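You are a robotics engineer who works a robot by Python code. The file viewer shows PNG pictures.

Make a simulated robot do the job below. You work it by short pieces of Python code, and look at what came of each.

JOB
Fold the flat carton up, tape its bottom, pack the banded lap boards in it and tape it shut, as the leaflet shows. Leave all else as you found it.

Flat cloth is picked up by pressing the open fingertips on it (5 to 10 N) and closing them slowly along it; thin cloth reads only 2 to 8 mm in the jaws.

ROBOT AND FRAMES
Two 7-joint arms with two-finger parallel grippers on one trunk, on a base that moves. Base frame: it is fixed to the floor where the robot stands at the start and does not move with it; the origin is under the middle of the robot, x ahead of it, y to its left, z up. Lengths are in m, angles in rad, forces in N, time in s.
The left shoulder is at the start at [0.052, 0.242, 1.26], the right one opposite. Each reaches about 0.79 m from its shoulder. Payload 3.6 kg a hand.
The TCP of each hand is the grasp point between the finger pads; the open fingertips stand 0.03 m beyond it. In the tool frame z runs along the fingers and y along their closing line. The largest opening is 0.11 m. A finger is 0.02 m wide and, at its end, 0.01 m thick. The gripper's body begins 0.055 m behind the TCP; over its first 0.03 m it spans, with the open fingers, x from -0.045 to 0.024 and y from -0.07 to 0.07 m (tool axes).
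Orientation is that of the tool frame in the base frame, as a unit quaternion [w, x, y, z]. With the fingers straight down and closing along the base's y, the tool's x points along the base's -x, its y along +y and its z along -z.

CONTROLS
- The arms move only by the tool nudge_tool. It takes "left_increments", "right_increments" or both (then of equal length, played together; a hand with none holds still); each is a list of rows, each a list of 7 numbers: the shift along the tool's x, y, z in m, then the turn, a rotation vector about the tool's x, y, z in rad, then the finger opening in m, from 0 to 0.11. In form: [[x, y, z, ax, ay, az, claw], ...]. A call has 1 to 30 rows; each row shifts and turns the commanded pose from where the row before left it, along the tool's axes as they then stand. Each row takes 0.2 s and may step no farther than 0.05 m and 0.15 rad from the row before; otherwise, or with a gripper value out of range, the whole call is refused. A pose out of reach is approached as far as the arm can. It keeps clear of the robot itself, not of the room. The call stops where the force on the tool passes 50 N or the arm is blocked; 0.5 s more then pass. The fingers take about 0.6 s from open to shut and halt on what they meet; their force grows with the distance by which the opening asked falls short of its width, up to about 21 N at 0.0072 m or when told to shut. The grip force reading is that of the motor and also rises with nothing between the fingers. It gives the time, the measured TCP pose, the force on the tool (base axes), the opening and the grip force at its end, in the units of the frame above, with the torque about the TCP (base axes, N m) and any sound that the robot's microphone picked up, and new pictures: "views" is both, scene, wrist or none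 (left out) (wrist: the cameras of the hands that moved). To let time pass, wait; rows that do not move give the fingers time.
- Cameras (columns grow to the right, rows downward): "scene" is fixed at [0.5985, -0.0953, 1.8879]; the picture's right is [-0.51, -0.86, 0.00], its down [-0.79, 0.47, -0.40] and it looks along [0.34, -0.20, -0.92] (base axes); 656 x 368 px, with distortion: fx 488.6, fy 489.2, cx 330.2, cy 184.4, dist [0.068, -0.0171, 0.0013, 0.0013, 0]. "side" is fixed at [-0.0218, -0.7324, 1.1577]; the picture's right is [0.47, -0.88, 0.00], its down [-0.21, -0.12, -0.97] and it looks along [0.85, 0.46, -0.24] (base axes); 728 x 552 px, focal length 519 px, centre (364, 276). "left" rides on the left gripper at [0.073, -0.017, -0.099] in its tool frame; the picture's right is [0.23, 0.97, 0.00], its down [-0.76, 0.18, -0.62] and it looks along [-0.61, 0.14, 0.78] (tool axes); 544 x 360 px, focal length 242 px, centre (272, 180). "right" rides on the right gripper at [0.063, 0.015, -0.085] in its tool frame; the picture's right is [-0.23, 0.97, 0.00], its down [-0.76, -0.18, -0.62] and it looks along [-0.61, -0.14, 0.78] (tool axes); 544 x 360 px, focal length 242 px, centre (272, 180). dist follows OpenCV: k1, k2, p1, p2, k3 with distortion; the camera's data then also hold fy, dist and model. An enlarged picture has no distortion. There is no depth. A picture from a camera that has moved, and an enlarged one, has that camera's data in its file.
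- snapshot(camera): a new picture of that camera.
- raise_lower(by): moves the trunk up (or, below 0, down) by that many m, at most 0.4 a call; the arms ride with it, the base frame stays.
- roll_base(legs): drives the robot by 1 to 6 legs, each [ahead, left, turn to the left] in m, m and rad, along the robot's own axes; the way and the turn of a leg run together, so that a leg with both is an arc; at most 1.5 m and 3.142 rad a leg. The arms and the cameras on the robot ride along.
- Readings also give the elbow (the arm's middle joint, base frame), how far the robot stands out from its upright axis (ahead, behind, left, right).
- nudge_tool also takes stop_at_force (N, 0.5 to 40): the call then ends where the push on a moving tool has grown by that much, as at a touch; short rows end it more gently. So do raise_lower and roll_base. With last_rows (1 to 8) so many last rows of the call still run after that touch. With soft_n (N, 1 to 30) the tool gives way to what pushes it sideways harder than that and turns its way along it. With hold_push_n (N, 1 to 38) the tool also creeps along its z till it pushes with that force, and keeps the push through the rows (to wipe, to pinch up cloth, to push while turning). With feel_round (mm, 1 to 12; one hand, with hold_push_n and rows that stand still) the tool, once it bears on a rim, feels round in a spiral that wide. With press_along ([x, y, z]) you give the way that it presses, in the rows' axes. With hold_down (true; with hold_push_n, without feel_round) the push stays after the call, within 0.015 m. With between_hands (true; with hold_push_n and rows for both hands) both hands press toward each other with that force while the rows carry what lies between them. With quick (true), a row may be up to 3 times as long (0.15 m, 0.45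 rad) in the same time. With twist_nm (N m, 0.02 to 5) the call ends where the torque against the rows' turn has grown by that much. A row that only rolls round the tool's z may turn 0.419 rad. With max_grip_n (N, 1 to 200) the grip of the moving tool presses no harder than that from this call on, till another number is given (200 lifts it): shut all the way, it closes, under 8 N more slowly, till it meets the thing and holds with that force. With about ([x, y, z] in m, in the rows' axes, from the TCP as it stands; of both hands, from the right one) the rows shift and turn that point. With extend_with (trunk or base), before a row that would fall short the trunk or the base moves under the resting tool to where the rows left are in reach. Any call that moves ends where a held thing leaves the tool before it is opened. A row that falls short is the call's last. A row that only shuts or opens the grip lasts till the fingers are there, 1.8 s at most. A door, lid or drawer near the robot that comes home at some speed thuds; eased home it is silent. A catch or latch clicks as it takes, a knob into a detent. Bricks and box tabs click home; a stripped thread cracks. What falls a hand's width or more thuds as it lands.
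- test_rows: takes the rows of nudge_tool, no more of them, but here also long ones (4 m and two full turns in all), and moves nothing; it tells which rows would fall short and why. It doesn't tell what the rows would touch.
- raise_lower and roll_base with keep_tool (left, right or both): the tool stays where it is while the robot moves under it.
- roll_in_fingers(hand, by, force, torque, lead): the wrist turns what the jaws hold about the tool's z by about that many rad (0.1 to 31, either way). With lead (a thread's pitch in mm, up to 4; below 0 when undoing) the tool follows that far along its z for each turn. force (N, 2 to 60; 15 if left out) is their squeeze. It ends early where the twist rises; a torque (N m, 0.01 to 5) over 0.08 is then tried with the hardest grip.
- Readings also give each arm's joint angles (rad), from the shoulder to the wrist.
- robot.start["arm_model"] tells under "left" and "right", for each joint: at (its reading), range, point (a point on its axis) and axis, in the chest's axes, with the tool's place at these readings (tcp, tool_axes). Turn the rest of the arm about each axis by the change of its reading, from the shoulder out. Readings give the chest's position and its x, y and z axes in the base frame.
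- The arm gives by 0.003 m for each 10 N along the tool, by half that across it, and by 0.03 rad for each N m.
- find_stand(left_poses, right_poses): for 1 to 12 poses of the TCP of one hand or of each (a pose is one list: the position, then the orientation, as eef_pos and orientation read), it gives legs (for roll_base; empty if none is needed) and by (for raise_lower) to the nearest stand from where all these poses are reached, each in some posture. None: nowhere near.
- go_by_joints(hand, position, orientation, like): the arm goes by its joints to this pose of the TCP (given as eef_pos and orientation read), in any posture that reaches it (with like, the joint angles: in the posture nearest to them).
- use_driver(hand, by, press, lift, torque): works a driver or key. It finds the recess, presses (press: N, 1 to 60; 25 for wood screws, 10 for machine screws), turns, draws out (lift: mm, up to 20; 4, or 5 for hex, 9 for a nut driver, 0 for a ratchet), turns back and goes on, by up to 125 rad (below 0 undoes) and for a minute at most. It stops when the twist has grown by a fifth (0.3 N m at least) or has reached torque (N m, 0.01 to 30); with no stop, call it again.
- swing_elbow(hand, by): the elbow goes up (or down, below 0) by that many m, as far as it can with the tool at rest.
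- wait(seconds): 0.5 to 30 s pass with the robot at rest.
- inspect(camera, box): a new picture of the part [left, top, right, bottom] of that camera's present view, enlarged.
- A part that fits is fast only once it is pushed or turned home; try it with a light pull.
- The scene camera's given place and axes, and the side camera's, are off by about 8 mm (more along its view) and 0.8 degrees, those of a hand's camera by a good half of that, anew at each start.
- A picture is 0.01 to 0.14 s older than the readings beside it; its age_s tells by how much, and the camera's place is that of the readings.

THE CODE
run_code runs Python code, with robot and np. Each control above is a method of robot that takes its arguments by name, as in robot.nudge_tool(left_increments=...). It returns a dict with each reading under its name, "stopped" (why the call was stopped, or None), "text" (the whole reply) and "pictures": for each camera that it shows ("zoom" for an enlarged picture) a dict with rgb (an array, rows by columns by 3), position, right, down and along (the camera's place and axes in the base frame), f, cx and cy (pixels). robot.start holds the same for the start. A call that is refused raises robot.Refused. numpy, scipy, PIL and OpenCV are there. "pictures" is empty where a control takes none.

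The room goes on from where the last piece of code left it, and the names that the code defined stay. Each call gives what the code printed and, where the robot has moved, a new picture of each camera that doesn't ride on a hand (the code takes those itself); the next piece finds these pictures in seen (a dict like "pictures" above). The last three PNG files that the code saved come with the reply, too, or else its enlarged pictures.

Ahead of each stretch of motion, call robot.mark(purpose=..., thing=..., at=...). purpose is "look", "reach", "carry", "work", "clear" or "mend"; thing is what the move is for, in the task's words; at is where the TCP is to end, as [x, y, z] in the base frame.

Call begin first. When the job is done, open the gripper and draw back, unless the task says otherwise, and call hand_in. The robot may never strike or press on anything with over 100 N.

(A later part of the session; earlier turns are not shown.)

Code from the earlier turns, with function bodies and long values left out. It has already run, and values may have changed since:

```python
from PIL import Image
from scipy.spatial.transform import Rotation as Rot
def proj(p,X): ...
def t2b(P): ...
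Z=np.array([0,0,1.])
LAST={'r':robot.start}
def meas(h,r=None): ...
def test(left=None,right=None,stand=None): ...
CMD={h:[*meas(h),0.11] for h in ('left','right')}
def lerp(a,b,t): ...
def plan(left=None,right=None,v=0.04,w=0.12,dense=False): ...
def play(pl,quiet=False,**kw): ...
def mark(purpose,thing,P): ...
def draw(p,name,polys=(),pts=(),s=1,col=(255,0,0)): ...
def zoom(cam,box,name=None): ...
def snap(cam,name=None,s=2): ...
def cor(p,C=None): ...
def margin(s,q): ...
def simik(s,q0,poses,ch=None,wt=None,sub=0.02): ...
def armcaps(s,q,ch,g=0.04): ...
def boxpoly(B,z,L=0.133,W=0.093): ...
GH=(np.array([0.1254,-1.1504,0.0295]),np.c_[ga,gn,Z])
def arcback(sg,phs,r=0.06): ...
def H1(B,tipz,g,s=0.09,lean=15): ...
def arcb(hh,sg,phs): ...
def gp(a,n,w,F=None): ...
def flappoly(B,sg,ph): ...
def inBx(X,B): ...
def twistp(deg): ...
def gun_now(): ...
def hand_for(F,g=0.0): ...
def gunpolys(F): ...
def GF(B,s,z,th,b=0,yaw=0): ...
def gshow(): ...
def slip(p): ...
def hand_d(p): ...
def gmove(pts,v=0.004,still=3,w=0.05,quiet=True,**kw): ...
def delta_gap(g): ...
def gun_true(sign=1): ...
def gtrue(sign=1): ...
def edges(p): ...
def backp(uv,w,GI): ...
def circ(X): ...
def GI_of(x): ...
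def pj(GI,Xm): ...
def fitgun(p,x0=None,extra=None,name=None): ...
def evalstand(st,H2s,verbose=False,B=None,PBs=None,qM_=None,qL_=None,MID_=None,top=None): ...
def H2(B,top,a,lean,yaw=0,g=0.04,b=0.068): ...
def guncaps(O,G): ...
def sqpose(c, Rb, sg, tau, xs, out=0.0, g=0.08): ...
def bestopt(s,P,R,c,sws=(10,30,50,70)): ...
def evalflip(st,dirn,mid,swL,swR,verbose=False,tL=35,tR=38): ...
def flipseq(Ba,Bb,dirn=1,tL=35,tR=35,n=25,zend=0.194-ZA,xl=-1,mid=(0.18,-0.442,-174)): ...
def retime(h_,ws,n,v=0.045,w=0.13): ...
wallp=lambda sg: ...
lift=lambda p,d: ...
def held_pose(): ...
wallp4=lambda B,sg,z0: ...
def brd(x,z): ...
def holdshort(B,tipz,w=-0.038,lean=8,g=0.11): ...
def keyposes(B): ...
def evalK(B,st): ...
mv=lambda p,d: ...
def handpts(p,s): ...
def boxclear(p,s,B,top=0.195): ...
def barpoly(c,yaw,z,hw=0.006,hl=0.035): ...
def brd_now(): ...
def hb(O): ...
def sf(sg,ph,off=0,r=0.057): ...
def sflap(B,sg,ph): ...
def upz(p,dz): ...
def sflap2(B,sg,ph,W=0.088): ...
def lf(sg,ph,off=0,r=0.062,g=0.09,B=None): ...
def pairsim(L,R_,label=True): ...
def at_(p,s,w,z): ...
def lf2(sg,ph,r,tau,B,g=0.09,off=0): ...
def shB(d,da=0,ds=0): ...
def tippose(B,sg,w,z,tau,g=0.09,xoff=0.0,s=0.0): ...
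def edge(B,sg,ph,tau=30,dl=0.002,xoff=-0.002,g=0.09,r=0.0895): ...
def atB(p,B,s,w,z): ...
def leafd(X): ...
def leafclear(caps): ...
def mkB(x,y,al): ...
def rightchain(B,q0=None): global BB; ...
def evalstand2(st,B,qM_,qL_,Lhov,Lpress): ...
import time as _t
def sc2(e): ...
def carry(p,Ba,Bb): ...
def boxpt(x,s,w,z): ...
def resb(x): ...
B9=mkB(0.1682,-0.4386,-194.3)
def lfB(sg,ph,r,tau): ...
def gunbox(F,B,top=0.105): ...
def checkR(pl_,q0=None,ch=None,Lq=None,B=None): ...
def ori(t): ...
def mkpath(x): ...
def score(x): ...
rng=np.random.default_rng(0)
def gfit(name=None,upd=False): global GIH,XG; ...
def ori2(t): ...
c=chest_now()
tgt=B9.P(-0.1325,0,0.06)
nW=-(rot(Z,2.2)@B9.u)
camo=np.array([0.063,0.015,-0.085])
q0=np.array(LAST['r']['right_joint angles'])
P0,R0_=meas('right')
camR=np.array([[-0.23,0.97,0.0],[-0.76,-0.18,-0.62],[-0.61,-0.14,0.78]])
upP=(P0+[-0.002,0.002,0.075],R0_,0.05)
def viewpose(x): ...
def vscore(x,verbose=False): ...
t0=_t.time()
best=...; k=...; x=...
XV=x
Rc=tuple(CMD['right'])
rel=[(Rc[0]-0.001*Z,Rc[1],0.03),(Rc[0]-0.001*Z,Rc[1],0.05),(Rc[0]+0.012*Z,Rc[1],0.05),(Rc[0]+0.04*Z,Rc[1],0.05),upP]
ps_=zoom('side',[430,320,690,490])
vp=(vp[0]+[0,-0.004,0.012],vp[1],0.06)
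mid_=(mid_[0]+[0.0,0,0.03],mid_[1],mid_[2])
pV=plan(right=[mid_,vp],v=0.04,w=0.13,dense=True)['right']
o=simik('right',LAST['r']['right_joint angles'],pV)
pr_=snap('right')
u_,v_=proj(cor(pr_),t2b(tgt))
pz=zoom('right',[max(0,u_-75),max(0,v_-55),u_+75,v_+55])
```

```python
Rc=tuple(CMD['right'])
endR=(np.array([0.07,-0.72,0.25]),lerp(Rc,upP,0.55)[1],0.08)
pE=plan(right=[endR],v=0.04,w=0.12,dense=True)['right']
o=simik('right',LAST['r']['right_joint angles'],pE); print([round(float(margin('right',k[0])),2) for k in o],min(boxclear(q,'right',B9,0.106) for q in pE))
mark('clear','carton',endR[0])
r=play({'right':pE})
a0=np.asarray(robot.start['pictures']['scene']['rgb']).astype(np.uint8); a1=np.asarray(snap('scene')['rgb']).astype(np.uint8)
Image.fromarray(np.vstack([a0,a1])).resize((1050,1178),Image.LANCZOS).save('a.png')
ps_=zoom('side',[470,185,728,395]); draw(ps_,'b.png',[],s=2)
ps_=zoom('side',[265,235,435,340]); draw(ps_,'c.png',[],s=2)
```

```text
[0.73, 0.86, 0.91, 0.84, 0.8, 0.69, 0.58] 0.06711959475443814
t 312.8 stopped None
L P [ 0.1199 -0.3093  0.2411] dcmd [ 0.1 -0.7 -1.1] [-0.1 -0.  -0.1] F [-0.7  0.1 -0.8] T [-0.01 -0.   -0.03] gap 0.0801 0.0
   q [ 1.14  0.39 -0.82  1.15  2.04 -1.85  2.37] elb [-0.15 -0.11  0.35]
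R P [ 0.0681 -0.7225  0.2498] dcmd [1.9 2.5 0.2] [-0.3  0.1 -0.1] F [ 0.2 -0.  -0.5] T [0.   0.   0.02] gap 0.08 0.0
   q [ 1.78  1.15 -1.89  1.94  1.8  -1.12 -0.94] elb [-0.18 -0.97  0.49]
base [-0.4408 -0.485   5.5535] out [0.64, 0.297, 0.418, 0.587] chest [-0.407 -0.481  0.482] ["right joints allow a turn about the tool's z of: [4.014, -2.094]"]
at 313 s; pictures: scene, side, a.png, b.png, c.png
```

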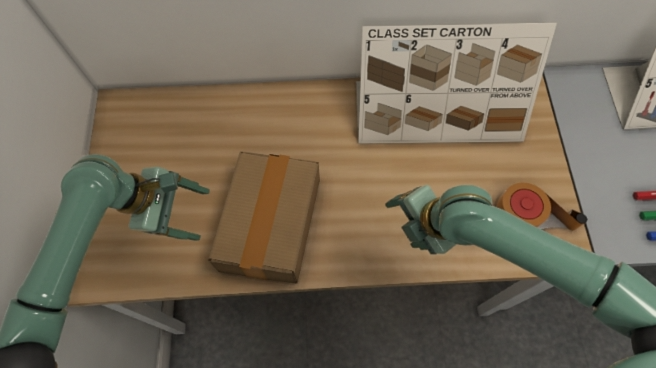

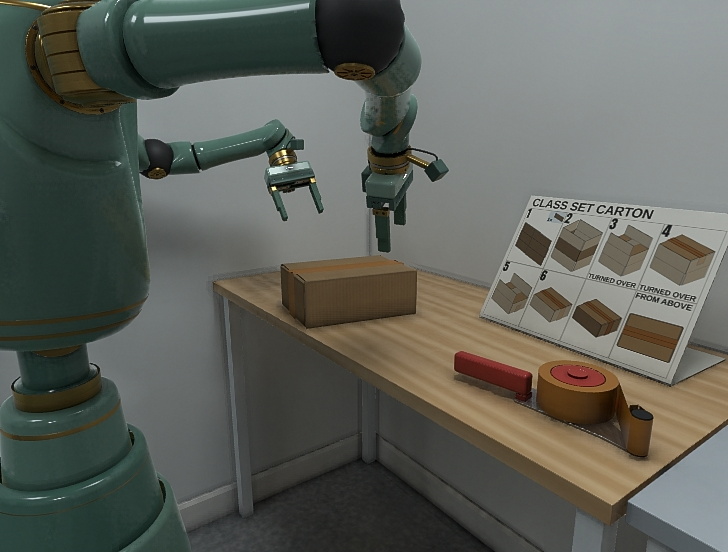

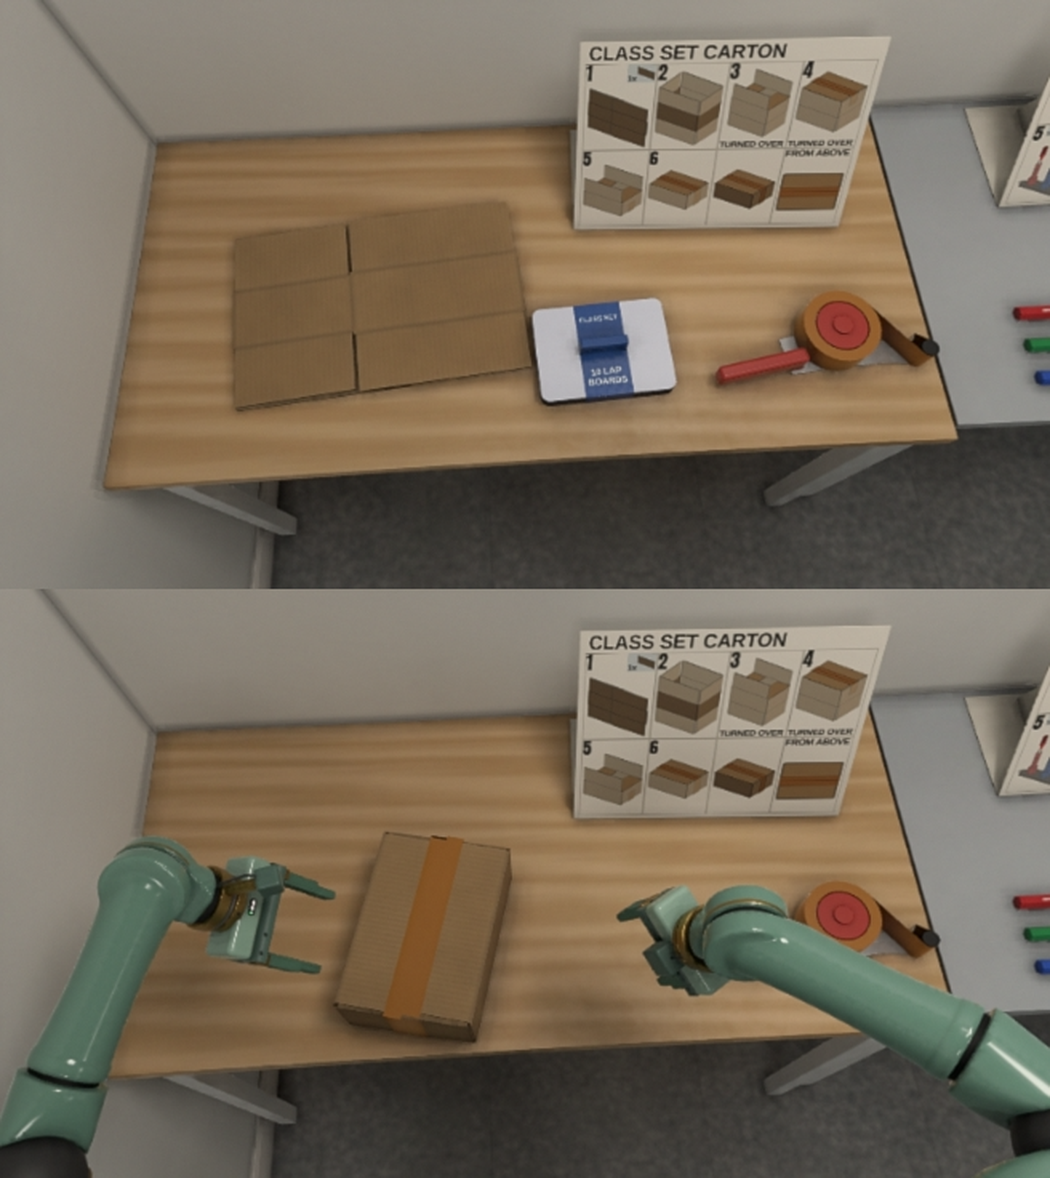

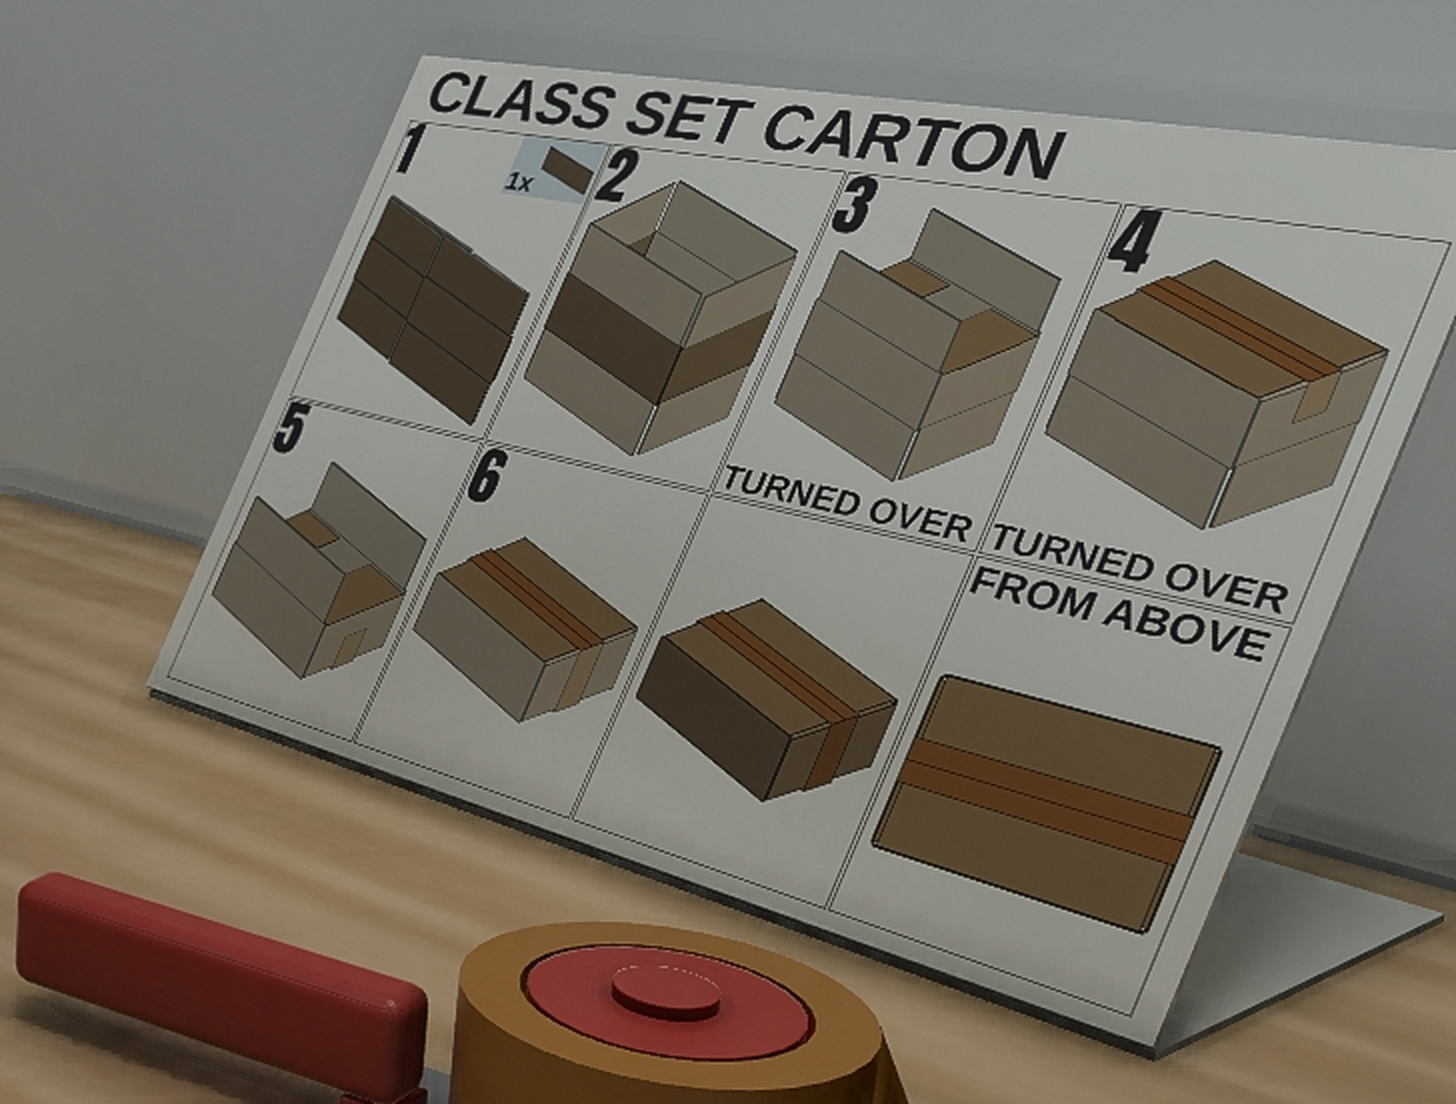

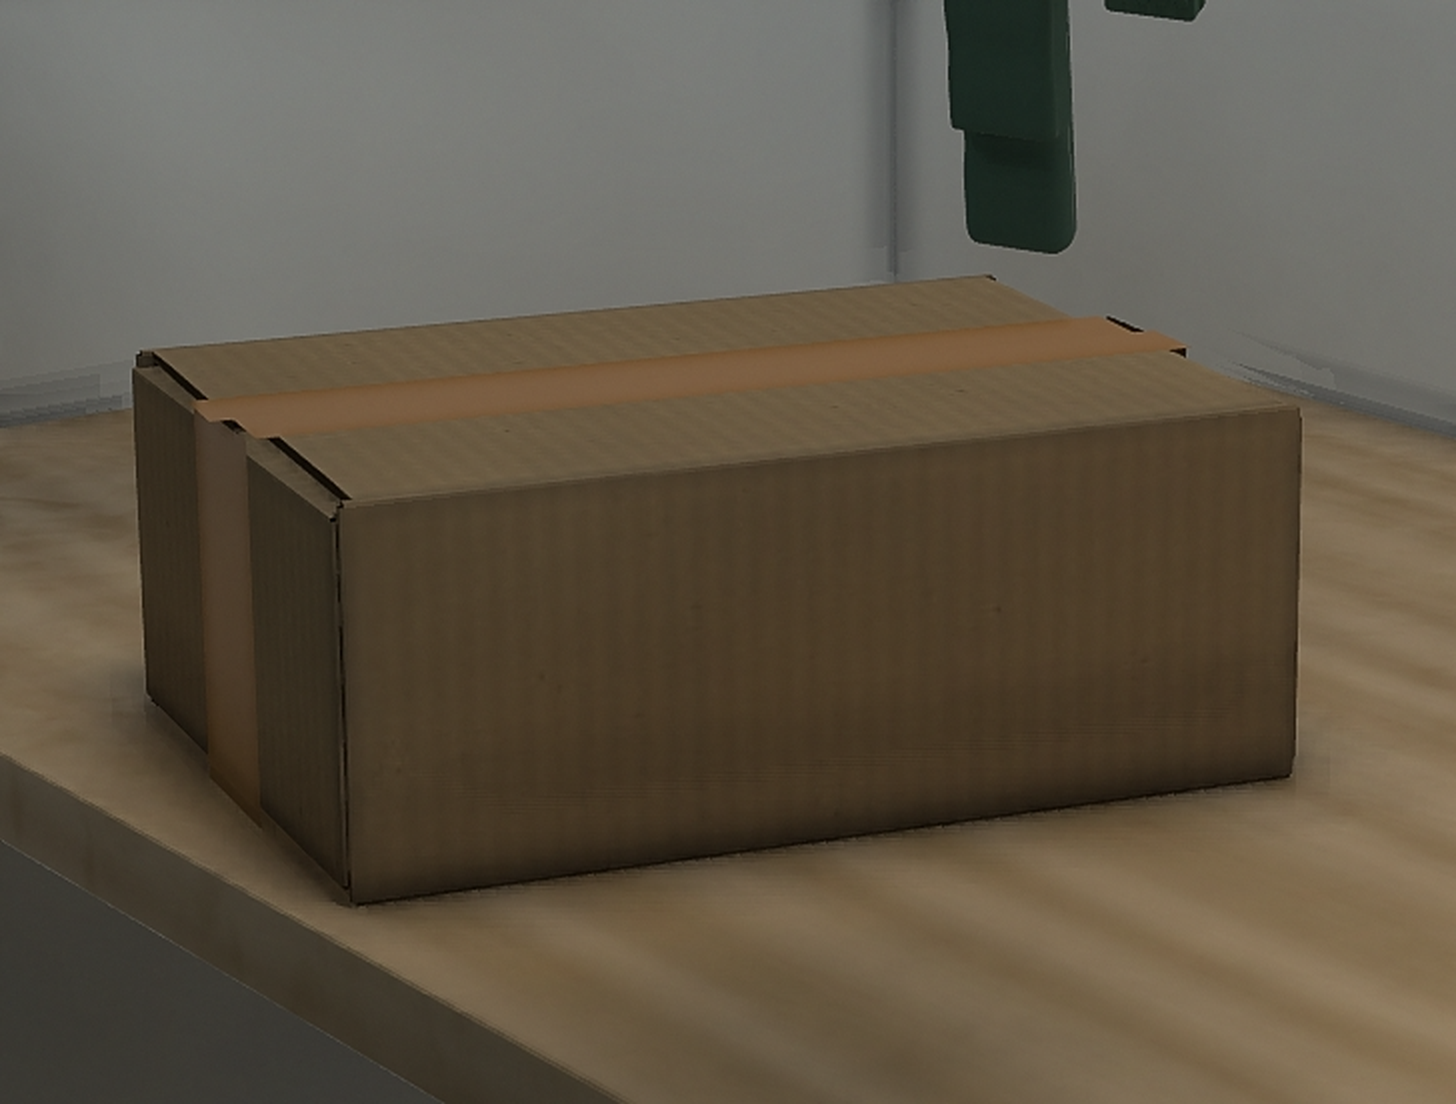

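Request:
hand_in()

```text
Handed in.
```

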